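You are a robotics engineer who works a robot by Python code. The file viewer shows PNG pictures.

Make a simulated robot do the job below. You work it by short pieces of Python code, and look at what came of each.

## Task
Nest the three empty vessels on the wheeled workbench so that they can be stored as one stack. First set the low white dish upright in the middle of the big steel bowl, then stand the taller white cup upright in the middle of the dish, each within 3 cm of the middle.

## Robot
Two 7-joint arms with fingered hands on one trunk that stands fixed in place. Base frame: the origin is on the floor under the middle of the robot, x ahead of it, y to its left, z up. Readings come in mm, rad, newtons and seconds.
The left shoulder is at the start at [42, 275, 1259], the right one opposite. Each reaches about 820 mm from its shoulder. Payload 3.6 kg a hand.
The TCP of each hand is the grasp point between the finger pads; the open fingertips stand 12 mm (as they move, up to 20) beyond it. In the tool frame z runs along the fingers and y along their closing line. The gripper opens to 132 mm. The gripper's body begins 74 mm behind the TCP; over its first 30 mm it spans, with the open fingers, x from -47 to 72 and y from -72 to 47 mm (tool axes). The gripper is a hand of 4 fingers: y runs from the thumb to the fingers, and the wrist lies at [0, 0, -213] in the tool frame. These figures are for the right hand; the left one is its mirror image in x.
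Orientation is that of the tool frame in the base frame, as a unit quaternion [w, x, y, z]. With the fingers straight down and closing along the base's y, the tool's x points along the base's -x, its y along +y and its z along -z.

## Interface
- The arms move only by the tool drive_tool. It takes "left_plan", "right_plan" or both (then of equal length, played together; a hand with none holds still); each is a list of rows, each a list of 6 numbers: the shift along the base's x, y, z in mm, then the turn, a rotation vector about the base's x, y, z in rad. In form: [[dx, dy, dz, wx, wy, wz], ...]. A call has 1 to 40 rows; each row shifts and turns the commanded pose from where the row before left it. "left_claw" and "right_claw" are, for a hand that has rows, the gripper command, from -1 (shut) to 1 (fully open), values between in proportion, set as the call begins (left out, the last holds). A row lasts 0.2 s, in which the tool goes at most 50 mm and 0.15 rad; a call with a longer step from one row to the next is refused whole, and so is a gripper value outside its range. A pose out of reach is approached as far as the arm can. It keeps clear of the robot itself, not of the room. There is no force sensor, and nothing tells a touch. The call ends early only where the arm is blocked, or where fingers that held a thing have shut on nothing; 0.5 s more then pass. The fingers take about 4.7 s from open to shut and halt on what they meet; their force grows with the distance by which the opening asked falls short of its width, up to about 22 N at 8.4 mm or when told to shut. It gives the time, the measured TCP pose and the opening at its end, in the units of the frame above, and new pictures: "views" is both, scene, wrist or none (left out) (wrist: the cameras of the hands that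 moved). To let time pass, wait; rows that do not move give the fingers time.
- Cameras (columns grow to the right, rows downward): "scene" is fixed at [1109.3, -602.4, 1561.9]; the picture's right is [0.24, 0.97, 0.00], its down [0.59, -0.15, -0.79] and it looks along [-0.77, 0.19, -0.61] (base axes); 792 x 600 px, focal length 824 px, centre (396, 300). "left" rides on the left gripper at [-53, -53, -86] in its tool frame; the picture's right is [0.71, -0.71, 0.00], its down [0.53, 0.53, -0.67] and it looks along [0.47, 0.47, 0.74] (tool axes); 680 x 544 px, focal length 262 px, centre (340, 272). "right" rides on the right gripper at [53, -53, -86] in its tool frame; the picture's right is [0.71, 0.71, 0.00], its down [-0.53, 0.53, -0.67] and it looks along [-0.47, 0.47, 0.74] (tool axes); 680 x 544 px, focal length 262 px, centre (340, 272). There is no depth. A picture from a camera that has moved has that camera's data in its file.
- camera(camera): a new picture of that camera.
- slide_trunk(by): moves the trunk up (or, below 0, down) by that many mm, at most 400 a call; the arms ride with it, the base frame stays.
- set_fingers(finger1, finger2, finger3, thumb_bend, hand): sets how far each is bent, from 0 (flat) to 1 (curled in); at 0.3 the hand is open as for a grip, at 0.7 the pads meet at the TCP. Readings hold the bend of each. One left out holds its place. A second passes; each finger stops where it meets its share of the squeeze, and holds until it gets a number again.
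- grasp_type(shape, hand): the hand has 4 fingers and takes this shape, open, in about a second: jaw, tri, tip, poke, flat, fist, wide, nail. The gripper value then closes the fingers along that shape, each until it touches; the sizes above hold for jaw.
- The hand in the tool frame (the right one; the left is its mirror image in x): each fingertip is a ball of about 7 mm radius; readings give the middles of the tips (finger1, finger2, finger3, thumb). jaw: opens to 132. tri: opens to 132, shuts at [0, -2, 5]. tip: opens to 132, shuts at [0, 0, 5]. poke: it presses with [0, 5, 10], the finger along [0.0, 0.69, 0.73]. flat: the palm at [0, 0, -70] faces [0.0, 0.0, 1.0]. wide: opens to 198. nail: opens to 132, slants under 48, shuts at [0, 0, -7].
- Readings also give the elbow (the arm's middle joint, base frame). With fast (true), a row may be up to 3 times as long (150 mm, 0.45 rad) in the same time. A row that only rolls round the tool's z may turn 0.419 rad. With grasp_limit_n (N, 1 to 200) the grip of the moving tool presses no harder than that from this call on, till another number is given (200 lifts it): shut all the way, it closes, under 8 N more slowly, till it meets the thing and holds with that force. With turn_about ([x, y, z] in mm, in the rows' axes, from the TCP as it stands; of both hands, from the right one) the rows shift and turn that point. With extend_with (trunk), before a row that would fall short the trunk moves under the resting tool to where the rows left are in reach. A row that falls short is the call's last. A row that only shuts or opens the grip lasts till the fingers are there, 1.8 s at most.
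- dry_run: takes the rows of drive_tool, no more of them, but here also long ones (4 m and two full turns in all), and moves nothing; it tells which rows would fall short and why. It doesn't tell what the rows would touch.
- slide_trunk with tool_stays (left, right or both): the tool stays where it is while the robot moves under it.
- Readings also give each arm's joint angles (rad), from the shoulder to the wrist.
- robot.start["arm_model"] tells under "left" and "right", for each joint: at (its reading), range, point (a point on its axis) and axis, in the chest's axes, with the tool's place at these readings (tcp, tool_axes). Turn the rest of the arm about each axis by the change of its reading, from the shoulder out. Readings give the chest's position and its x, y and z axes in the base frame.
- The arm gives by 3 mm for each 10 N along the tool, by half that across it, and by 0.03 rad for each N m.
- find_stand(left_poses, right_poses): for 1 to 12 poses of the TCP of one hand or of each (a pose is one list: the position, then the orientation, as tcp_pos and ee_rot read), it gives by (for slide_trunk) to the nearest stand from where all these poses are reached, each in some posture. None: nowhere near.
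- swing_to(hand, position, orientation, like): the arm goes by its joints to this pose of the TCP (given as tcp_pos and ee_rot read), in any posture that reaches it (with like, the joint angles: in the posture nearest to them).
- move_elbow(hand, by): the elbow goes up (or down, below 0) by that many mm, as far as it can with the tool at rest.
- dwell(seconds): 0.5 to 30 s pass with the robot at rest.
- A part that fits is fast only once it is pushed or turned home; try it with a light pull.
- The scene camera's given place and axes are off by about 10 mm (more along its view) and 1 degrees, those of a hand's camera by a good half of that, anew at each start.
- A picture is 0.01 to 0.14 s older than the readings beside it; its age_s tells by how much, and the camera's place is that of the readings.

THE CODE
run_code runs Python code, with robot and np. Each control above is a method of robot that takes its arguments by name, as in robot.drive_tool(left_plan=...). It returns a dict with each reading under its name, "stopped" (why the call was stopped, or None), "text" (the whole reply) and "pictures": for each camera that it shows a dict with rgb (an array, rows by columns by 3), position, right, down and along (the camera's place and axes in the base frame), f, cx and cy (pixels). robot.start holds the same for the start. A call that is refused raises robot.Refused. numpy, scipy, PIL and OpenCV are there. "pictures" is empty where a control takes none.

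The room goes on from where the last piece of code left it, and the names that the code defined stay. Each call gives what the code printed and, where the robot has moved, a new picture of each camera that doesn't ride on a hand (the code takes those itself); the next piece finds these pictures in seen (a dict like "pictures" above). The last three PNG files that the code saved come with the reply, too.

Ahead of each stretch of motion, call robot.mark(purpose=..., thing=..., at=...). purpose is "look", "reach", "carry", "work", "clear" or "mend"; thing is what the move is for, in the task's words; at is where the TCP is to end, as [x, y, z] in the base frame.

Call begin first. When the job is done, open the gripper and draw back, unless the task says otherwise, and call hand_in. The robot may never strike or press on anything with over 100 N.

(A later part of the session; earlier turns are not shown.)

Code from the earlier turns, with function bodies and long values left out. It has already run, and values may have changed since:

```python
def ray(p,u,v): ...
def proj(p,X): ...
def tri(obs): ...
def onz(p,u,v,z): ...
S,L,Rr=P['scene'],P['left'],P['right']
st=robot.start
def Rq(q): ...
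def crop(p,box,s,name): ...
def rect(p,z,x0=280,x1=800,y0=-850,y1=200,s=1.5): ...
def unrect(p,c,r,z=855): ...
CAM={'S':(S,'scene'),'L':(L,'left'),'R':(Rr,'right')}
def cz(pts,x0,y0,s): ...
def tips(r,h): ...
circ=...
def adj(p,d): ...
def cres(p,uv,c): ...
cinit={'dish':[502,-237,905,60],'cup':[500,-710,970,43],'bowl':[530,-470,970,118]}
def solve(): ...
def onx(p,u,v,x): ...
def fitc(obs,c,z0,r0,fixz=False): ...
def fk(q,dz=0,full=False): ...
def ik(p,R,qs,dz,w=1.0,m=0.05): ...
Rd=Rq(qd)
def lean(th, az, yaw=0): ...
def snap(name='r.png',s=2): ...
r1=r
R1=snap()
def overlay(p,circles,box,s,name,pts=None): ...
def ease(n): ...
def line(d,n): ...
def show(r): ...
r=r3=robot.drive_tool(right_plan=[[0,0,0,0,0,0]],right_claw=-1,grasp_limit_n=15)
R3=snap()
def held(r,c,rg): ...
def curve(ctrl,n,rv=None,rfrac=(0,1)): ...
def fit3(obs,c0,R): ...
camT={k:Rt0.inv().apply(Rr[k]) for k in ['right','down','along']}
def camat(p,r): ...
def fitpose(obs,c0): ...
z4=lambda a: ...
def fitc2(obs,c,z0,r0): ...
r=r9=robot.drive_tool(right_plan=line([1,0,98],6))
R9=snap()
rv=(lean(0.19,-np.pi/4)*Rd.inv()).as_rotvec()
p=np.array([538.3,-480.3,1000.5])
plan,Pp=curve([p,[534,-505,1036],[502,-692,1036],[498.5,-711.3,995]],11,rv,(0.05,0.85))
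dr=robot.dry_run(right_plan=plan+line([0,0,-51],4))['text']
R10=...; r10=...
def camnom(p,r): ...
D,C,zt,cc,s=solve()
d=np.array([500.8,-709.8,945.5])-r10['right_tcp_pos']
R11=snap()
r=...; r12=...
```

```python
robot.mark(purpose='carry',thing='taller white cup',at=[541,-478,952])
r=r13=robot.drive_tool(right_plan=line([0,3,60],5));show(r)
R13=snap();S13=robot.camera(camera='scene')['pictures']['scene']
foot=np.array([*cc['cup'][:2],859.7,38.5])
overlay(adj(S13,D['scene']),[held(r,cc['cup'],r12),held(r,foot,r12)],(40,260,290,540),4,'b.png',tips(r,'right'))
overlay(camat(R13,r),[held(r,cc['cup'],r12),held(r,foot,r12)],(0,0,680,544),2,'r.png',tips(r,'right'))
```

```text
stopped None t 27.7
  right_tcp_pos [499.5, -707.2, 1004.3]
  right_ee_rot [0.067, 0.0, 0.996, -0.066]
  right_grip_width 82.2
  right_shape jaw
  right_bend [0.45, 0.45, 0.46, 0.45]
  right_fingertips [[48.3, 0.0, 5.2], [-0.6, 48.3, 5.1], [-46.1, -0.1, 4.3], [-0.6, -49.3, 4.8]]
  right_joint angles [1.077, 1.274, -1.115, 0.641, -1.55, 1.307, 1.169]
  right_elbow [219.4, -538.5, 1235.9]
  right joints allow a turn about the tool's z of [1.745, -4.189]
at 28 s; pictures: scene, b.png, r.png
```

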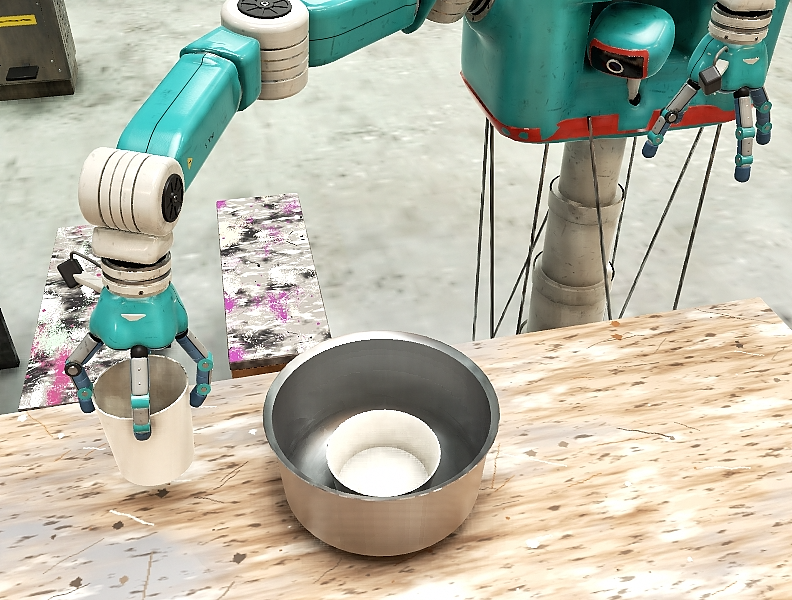

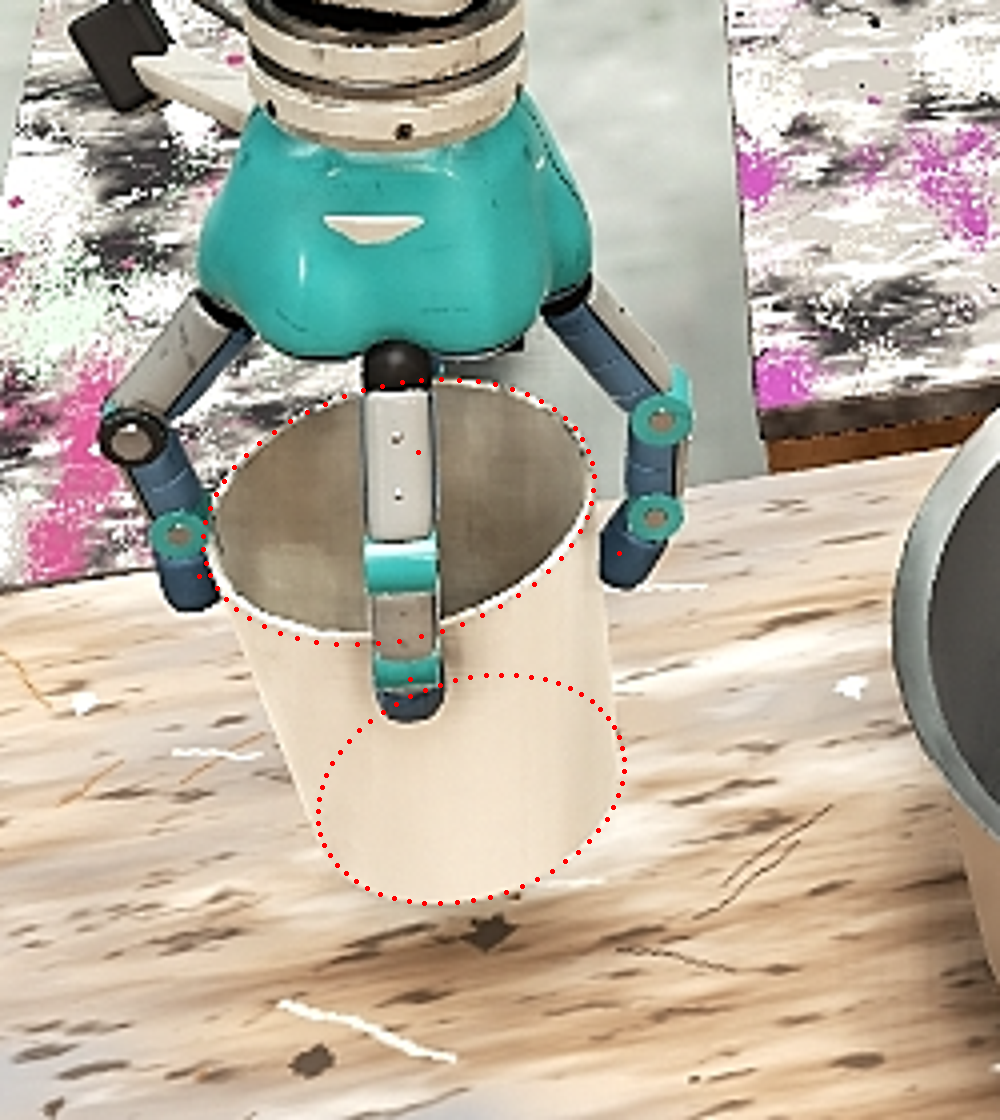

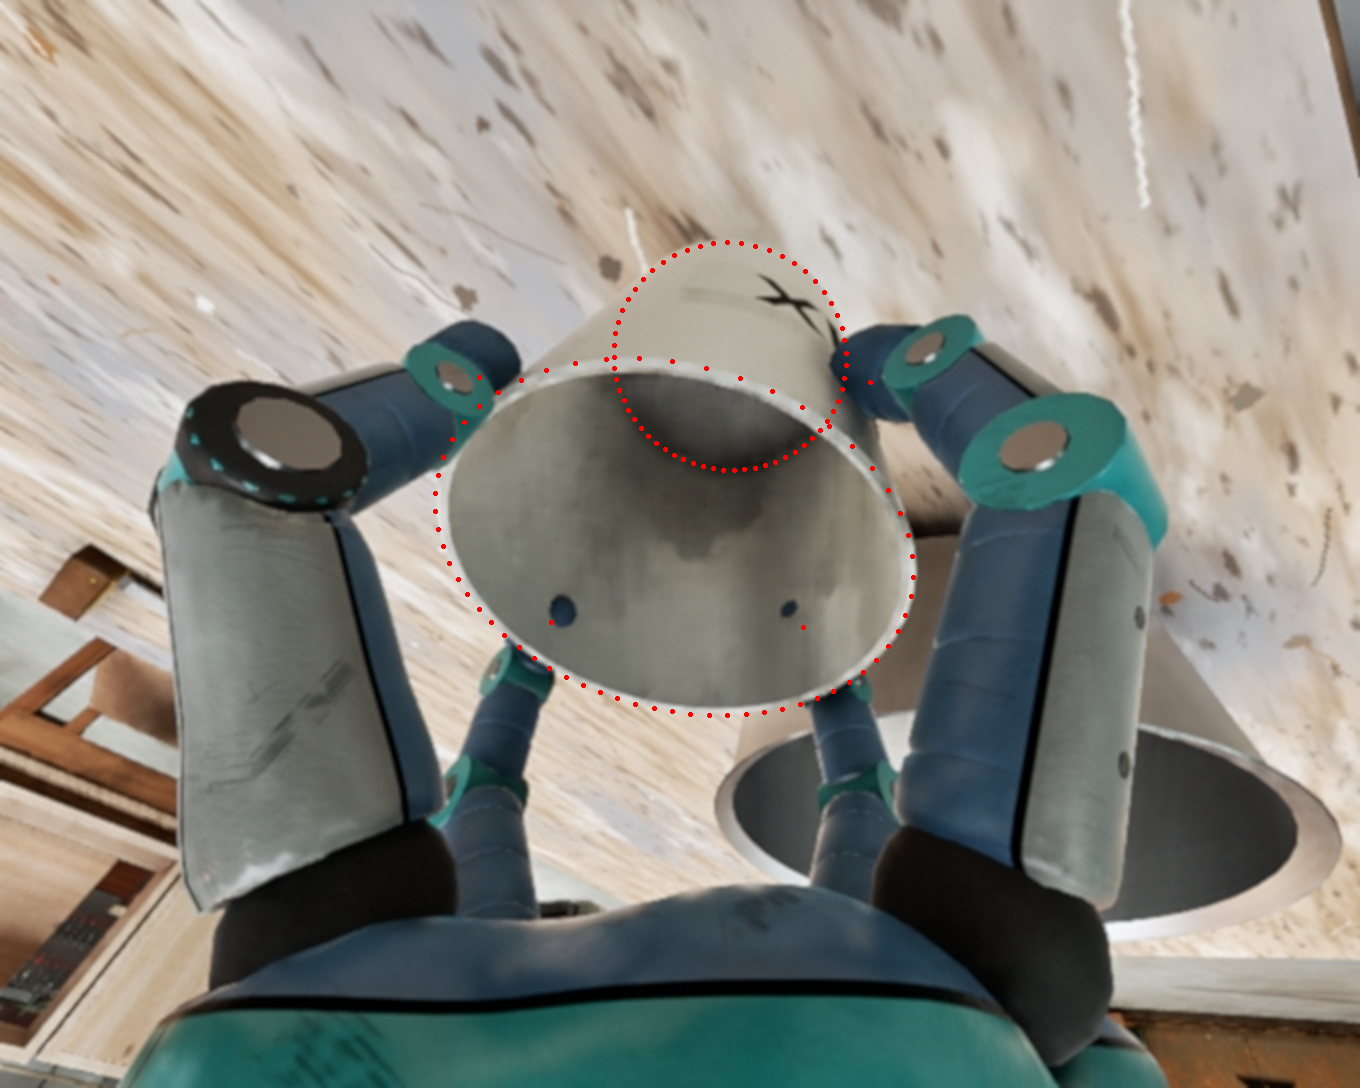

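```python
p=np.array([500.0,-706.7,1005.])
tx,ty=541.0,-478.2
plan,Pp=curve([p,[502,-698,1104],[520,-595,1104],[tx,ty,1104],[tx,ty,1010]],17)
print(Pp.round(),np.linalg.norm(np.array(plan)[:,:3],axis=1).max())
dr=robot.dry_run(right_plan=plan+line([0,0,-60],4))['text'];print(dr)
if dr.startswith('every'):
    r=r14=robot.drive_tool(right_plan=plan);show(r)
    R14=snap();S14=robot.camera(camera='scene')['pictures']['scene']
    cs=[held(r,cc['cup'],r12),held(r,foot,r12),cc['dish2'],cc['bowl']]
    overlay(adj(S14,D['scene']),cs,(250,280,520,570),4,'b.png',tips(r,'right'))
    overlay(camat(R14,r),cs,(0,0,680,544),2,'r.png',tips(r,'right'))
```

```text
[[ 500. -707. 1005.]
 [ 500. -706. 1009.]
 [ 500. -705. 1019.]
 [ 501. -703. 1035.]
 [ 502. -698. 1055.]
 [ 504. -688. 1078.]
 [ 507. -669. 1098.]
 [ 512. -640. 1104.]
 [ 518. -609. 1104.]
 [ 523. -577. 1104.]
 [ 529. -546. 1104.]
 [ 534. -516. 1100.]
 [ 538. -495. 1083.]
 [ 540. -484. 1061.]
 [ 541. -480. 1040.]
 [ 541. -479. 1024.]
 [ 541. -478. 1014.]
 [ 541. -478. 1010.]] 32.208020445912176
every row is in reach
right fingertips at the last pose, as now bent (base frame): [[494.0, -480.0, 939.0], [542.0, -432.0, 939.0], [587.0, -479.0, 951.0], [541.0, -528.0, 952.0]]
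stopped None t 31.6
  right_tcp_pos [540.6, -478.9, 1010.1]
  right_ee_rot [0.067, 0.0, 0.996, -0.066]
  right_grip_width 82.4
  right_shape jaw
  right_bend [0.45, 0.45, 0.46, 0.45]
  right_fingertips [[48.3, 0.0, 5.2], [-0.6, 48.3, 5.1], [-46.1, -0.1, 4.3], [-0.6, -49.3, 4.8]]
  right_joint angles [1.185, 1.248, -1.201, 1.37, -1.698, 1.381, 1.965]
  right_elbow [234.8, -525.1, 1250.9]
  right joints allow a turn about the tool's z of [1.047, -4.887]
at 32 s; pictures: scene, b.png, r.png
```

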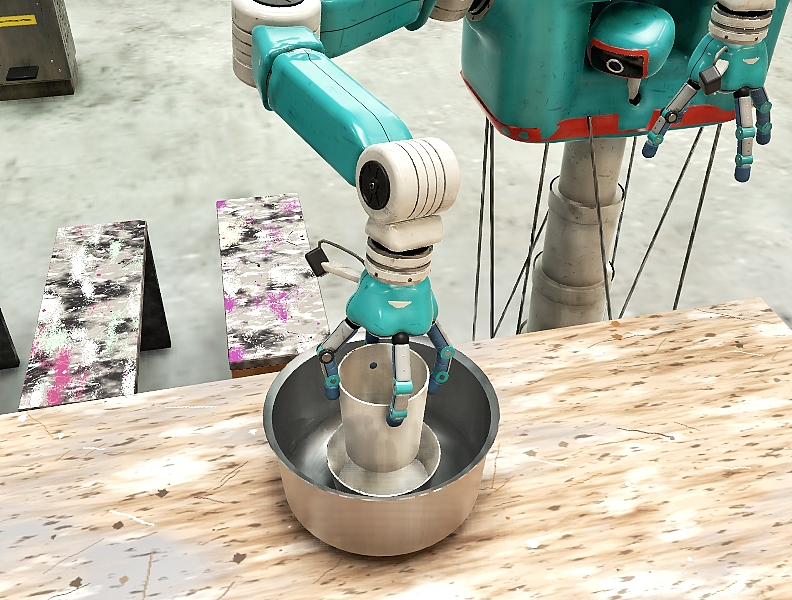

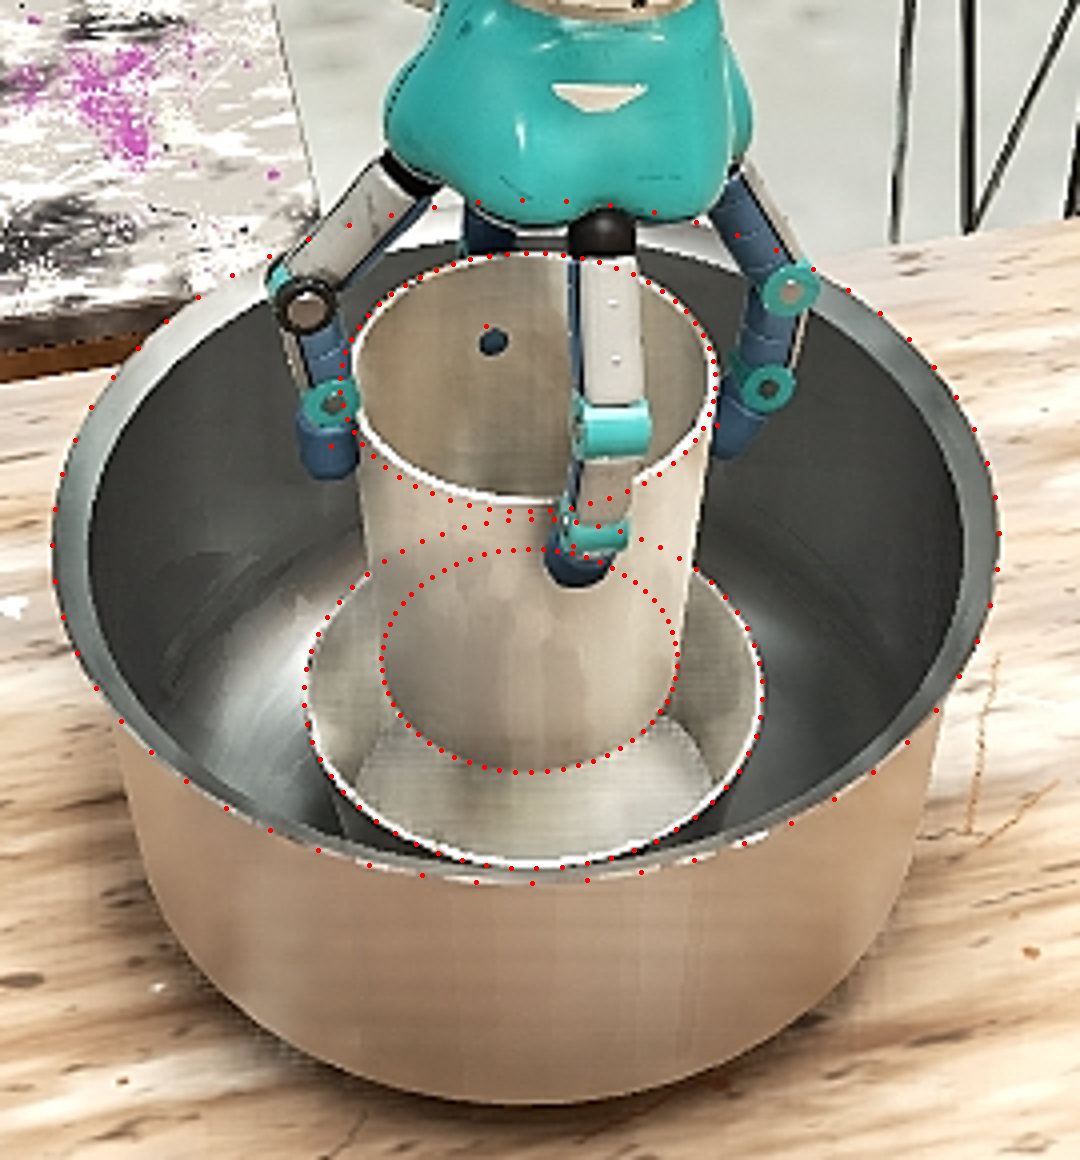

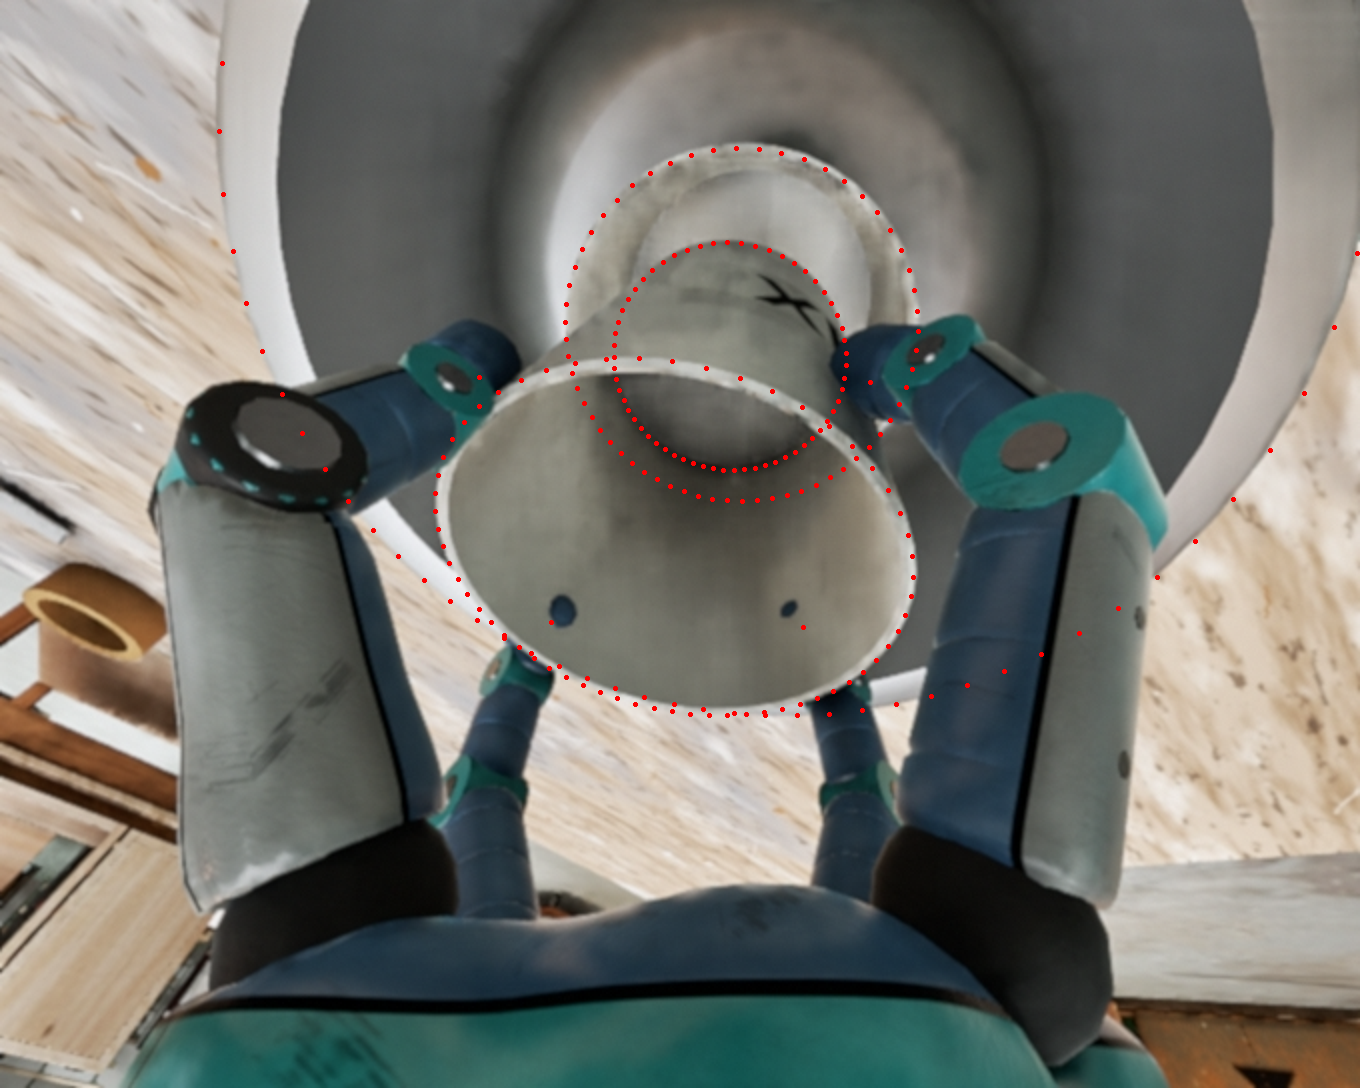

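```python
r=r15=robot.drive_tool(right_plan=line([0,0.5,-59],8));show(r)
R15=snap();S15=robot.camera(camera='scene')['pictures']['scene']
cs=[held(r,cc['cup'],r12),held(r,foot,r12),cc['dish2'],cc['bowl']]
overlay(adj(S15,D['scene']),cs,(250,280,520,570),4,'b.png',tips(r,'right'))
overlay(camat(R15,r),cs,(0,0,680,544),2,'r.png',tips(r,'right'))
```

```text
stopped None t 33.7
  right_tcp_pos [540.1, -478.7, 951.8]
  right_ee_rot [0.067, 0.001, 0.996, -0.066]
  right_grip_width 82.4
  right_shape jaw
  right_bend [0.45, 0.45, 0.46, 0.45]
  right_fingertips [[48.3, 0.0, 5.2], [-0.6, 48.3, 5.1], [-46.1, -0.1, 4.3], [-0.6, -49.3, 4.8]]
  right_joint angles [1.1, 1.192, -1.225, 1.33, -1.745, 1.278, 1.976]
  right_elbow [237.1, -521.1, 1223.6]
  right joints allow a turn about the tool's z of [1.047, -4.887]
at 34 s; pictures: scene, b.png, r.png
```

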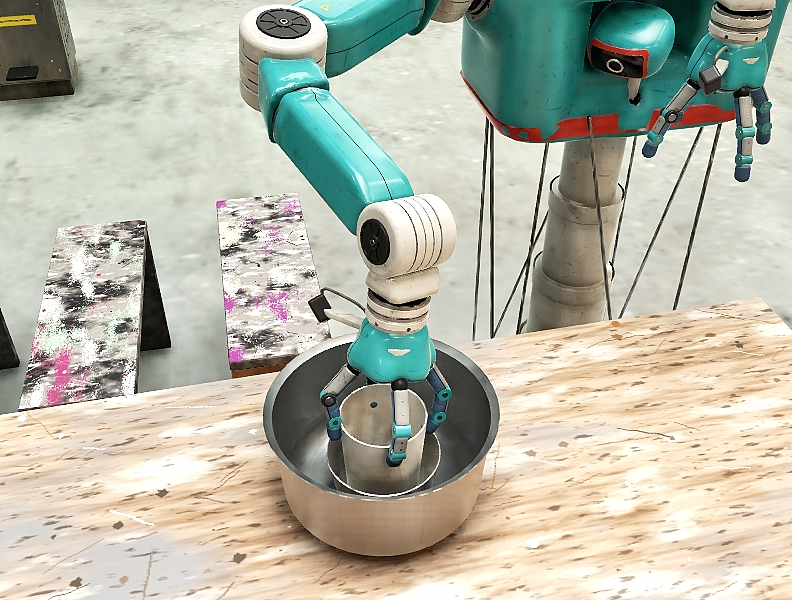

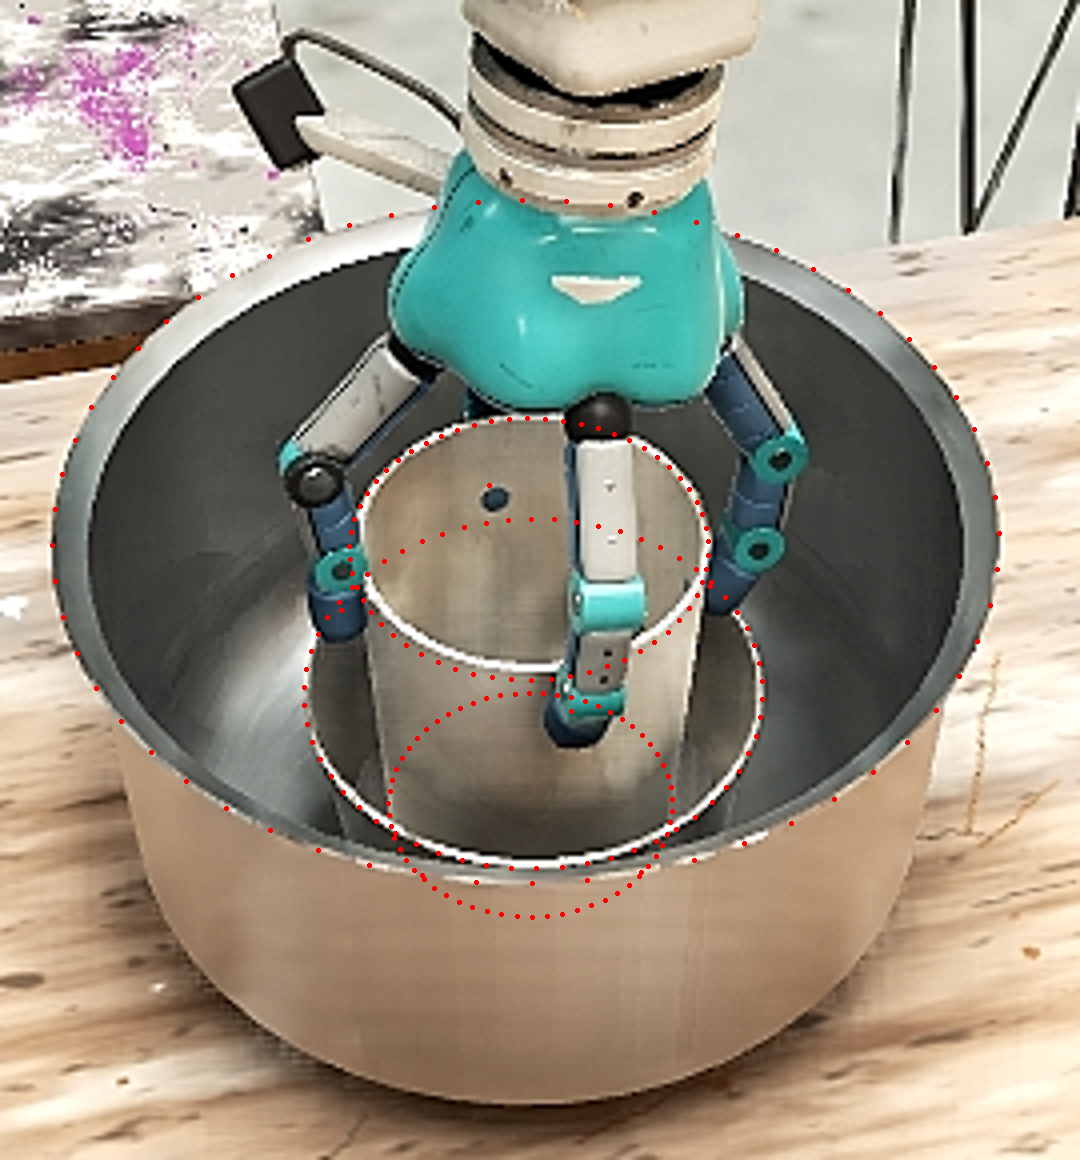

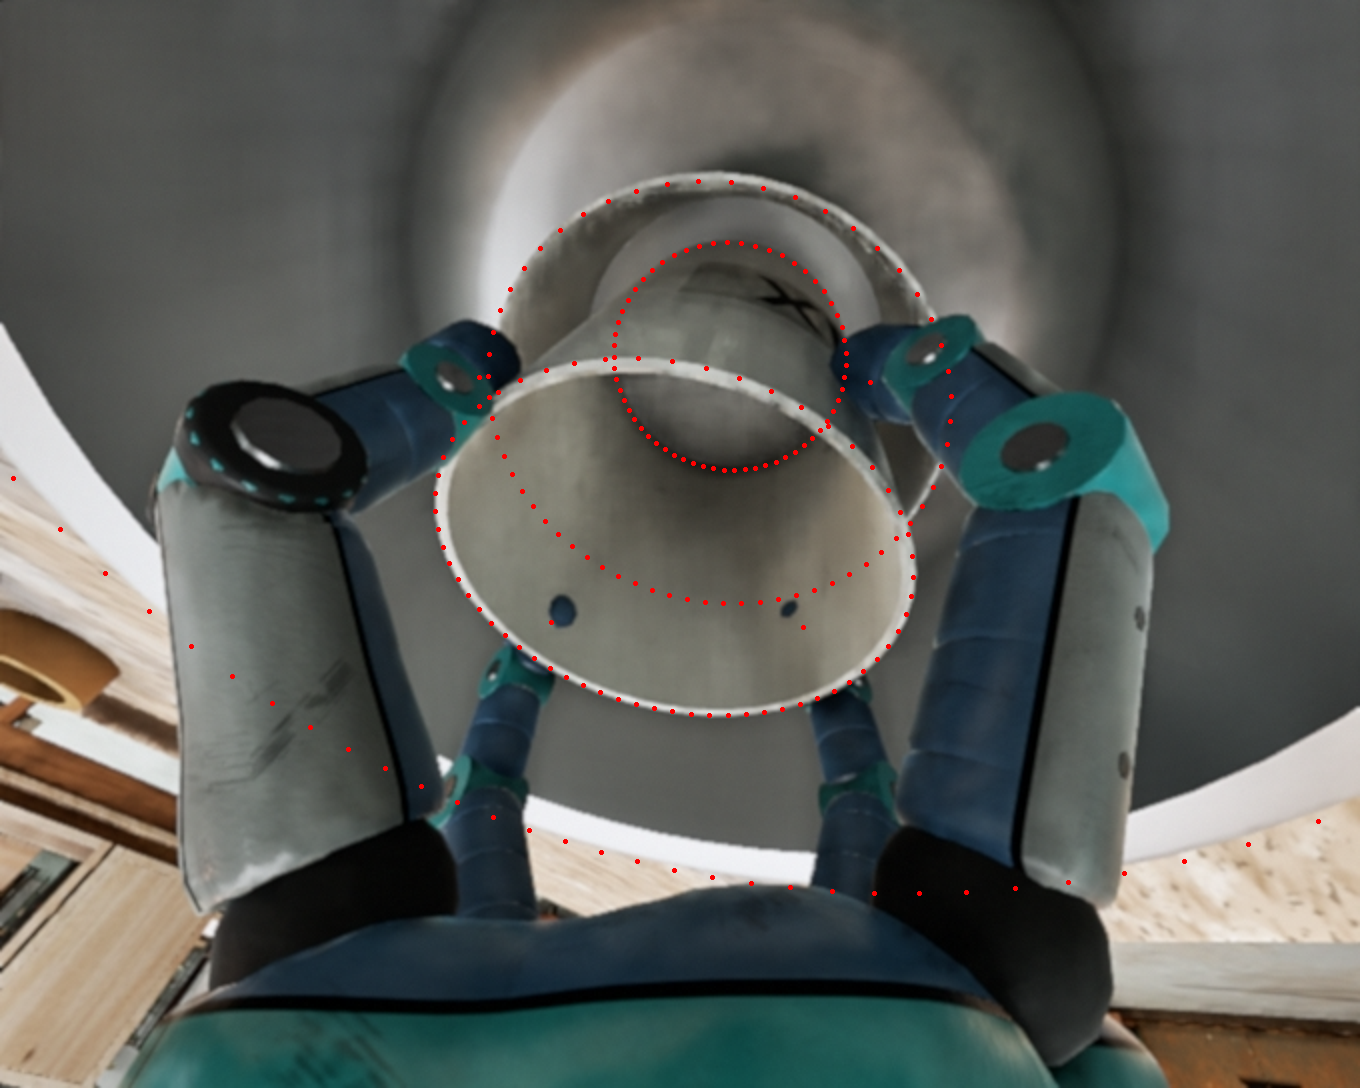

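```python
robot.mark(purpose='clear',thing='taller white cup',at=[525,-465,1100])
r=r16=robot.drive_tool(right_plan=[[0]*6],right_claw=0.9);show(r)
R16=snap('a.png')
if r['right_grip_width']>118:
    p=np.array([540.5,-478.5,951])
    plan,Pp=curve([p,p+[0,0,80],[525,-465,1100]],8)
    r=r17=robot.drive_tool(right_plan=plan,right_claw=1);show(r)
    R17=snap();S17=robot.camera(camera='scene')['pictures']['scene']
    cs=[held(r15,cc['cup'],r12),cc['dish2'],cc['bowl']]
    overlay(adj(S17,D['scene']),cs,(250,280,520,570),4,'b.png')
    overlay(camat(R17,r),cs,(160,0,560,300),3,'r.png')
```

```text
stopped None t 35.2
  right_tcp_pos [539.0, -478.5, 951.5]
  right_ee_rot [0.067, 0.0, 0.996, -0.066]
  right_grip_width 125.2
  right_shape jaw
  right_bend [0.32, 0.32, 0.32, 0.32]
  right_fingertips [[70.8, -0.5, 4.9], [0.5, 69.8, 4.7], [-68.8, 0.1, 5.4], [-0.1, -70.0, 5.2]]
  right_joint angles [1.1, 1.192, -1.225, 1.332, -1.747, 1.276, 1.977]
  right_elbow [237.1, -521.1, 1223.6]
  right joints allow a turn about the tool's z of [1.047, -4.887]
stopped None t 37.1
  right_tcp_pos [525.7, -465.0, 1101.8]
  right_ee_rot [0.067, 0.0, 0.996, -0.066]
  right_grip_width 131.7
  right_shape jaw
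  right_bend [0.3, 0.3, 0.29, 0.3]
  right_fingertips [[73.4, 0.3, 5.8], [0.3, 72.7, 5.2], [-72.5, -0.1, 4.9], [0.2, -72.4, 4.6]]
  right_joint angles [1.307, 1.321, -1.129, 1.463, -1.637, 1.573, 1.998]
  right_elbow [224.2, -527.6, 1287.8]
  right joints allow a turn about the tool's z of [0.873, -4.887]
at 37 s; pictures: scene, a.png, b.png, r.png
```

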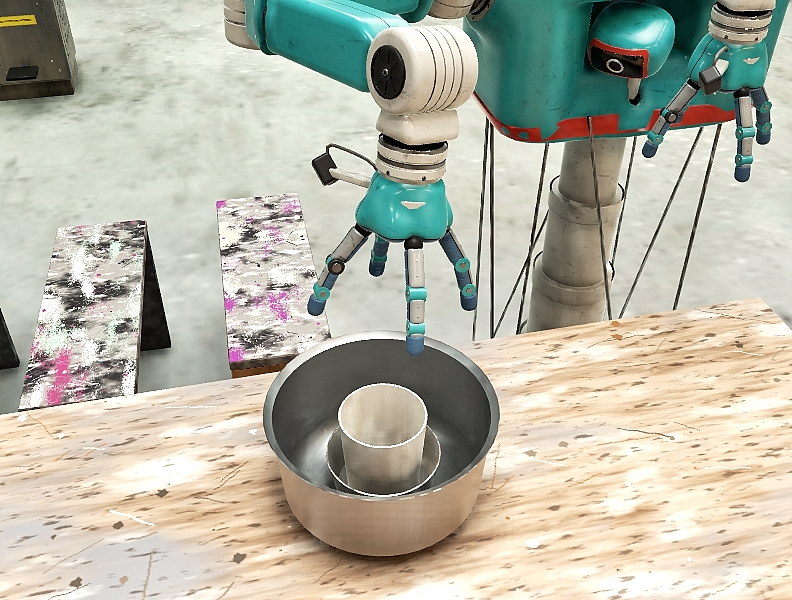

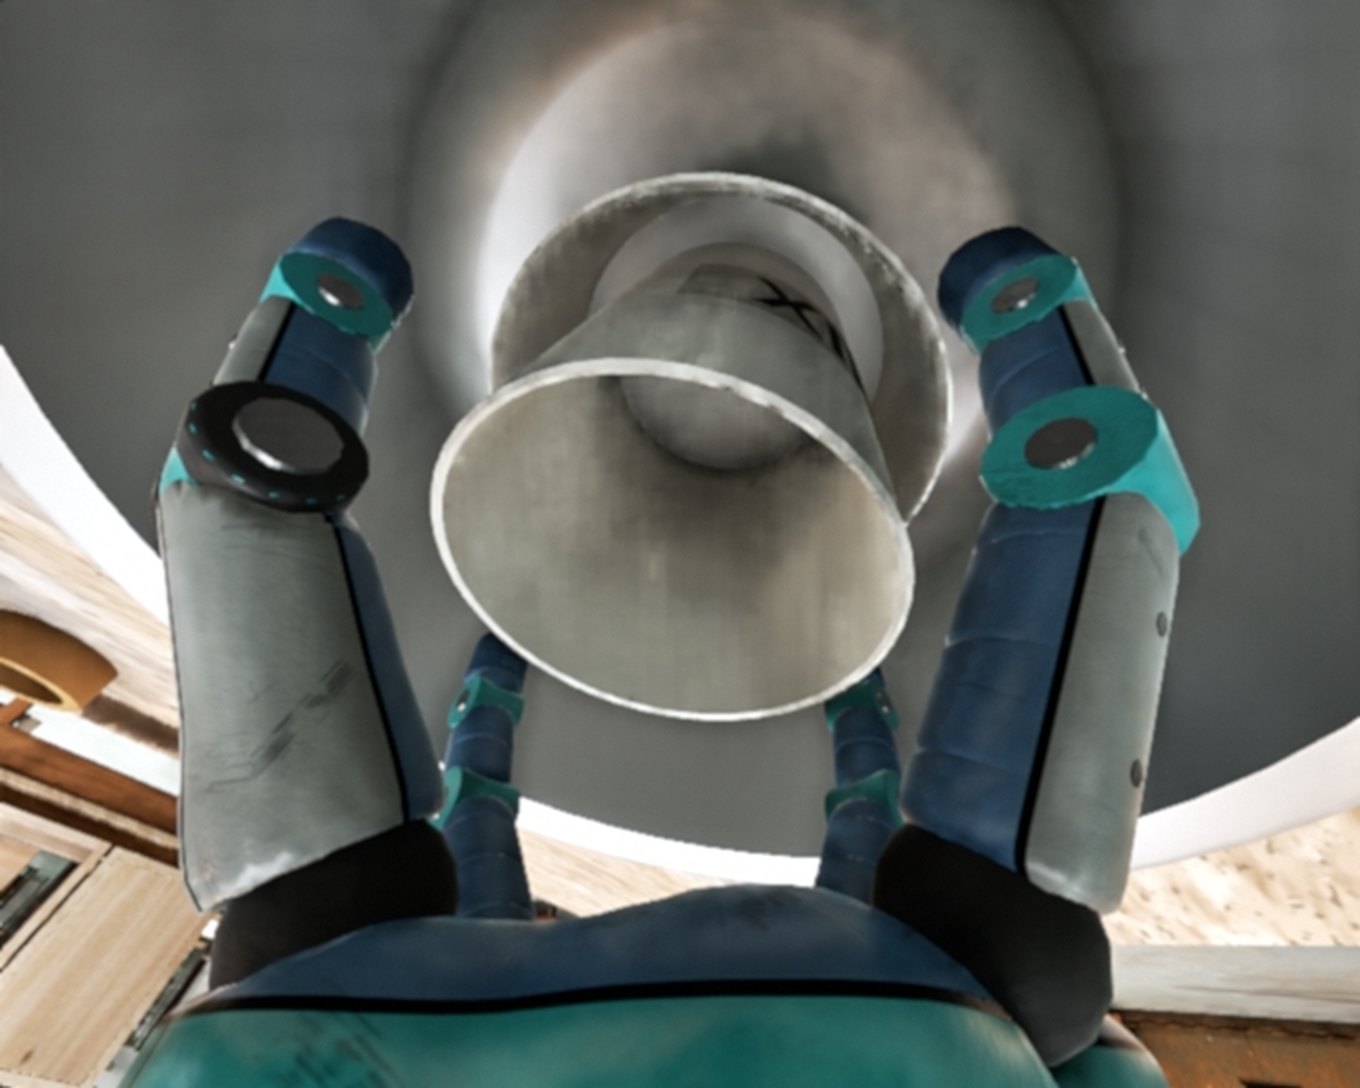

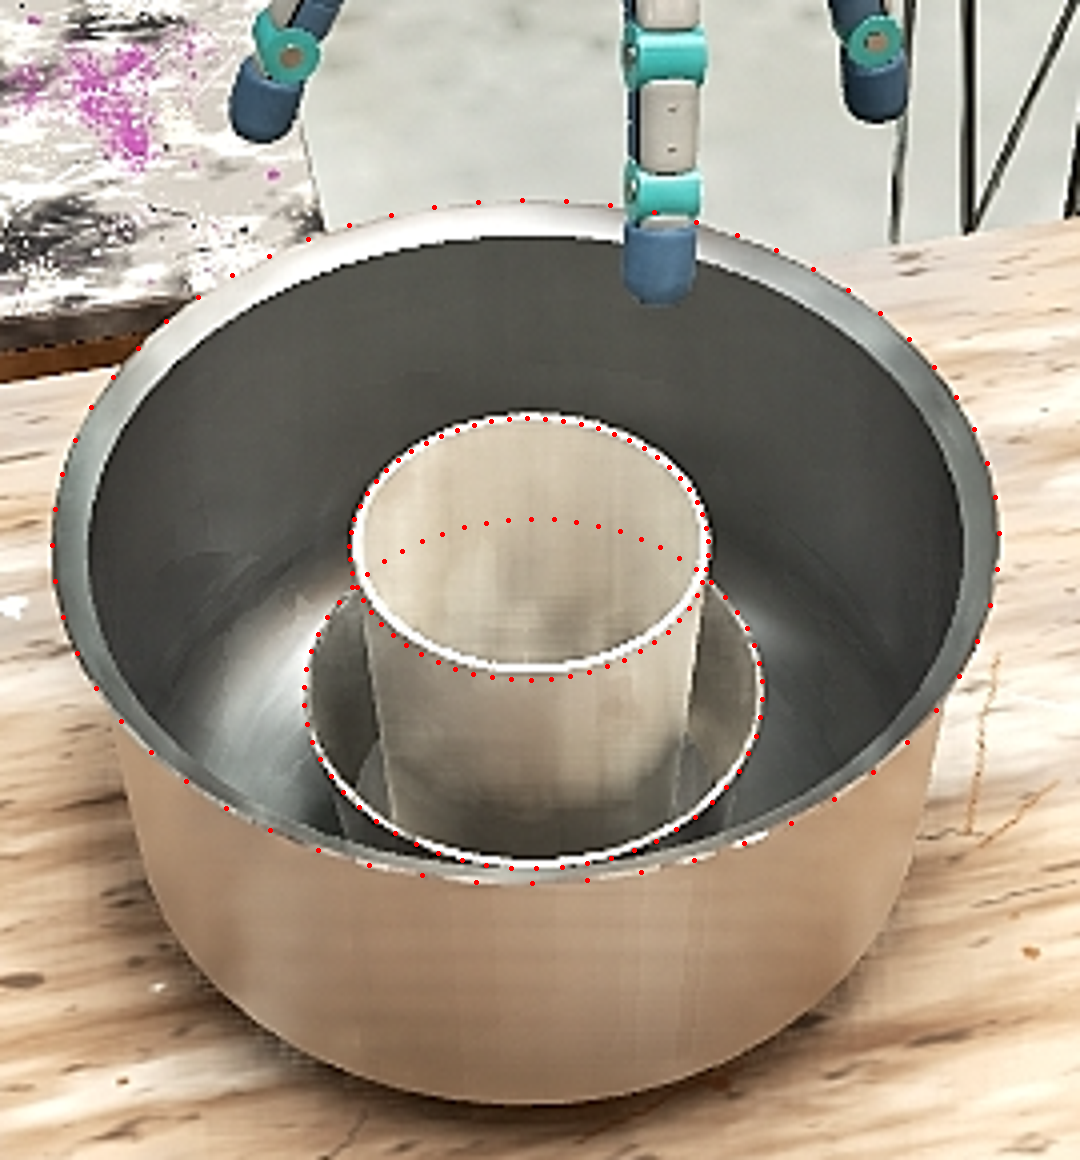

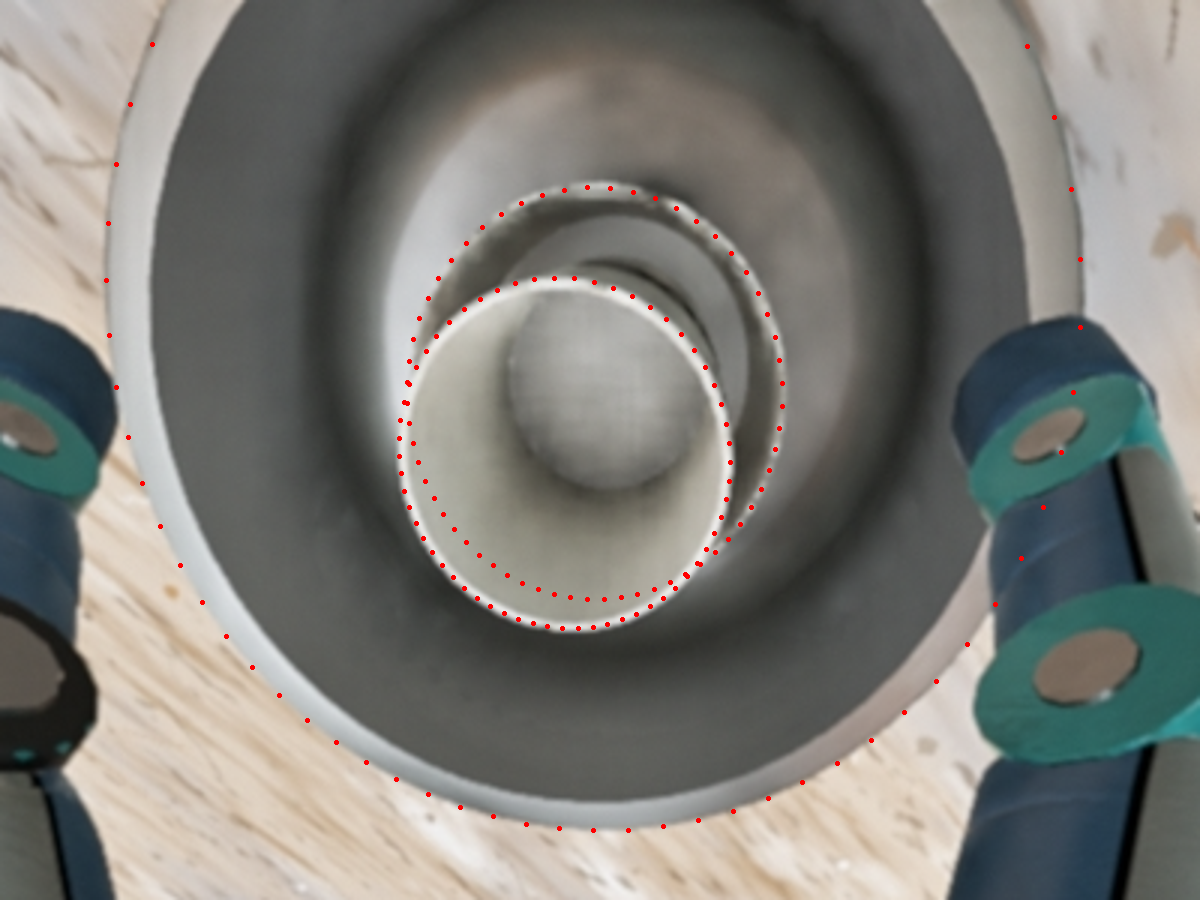

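Request:
hand_in()

```text
Handed in.
```

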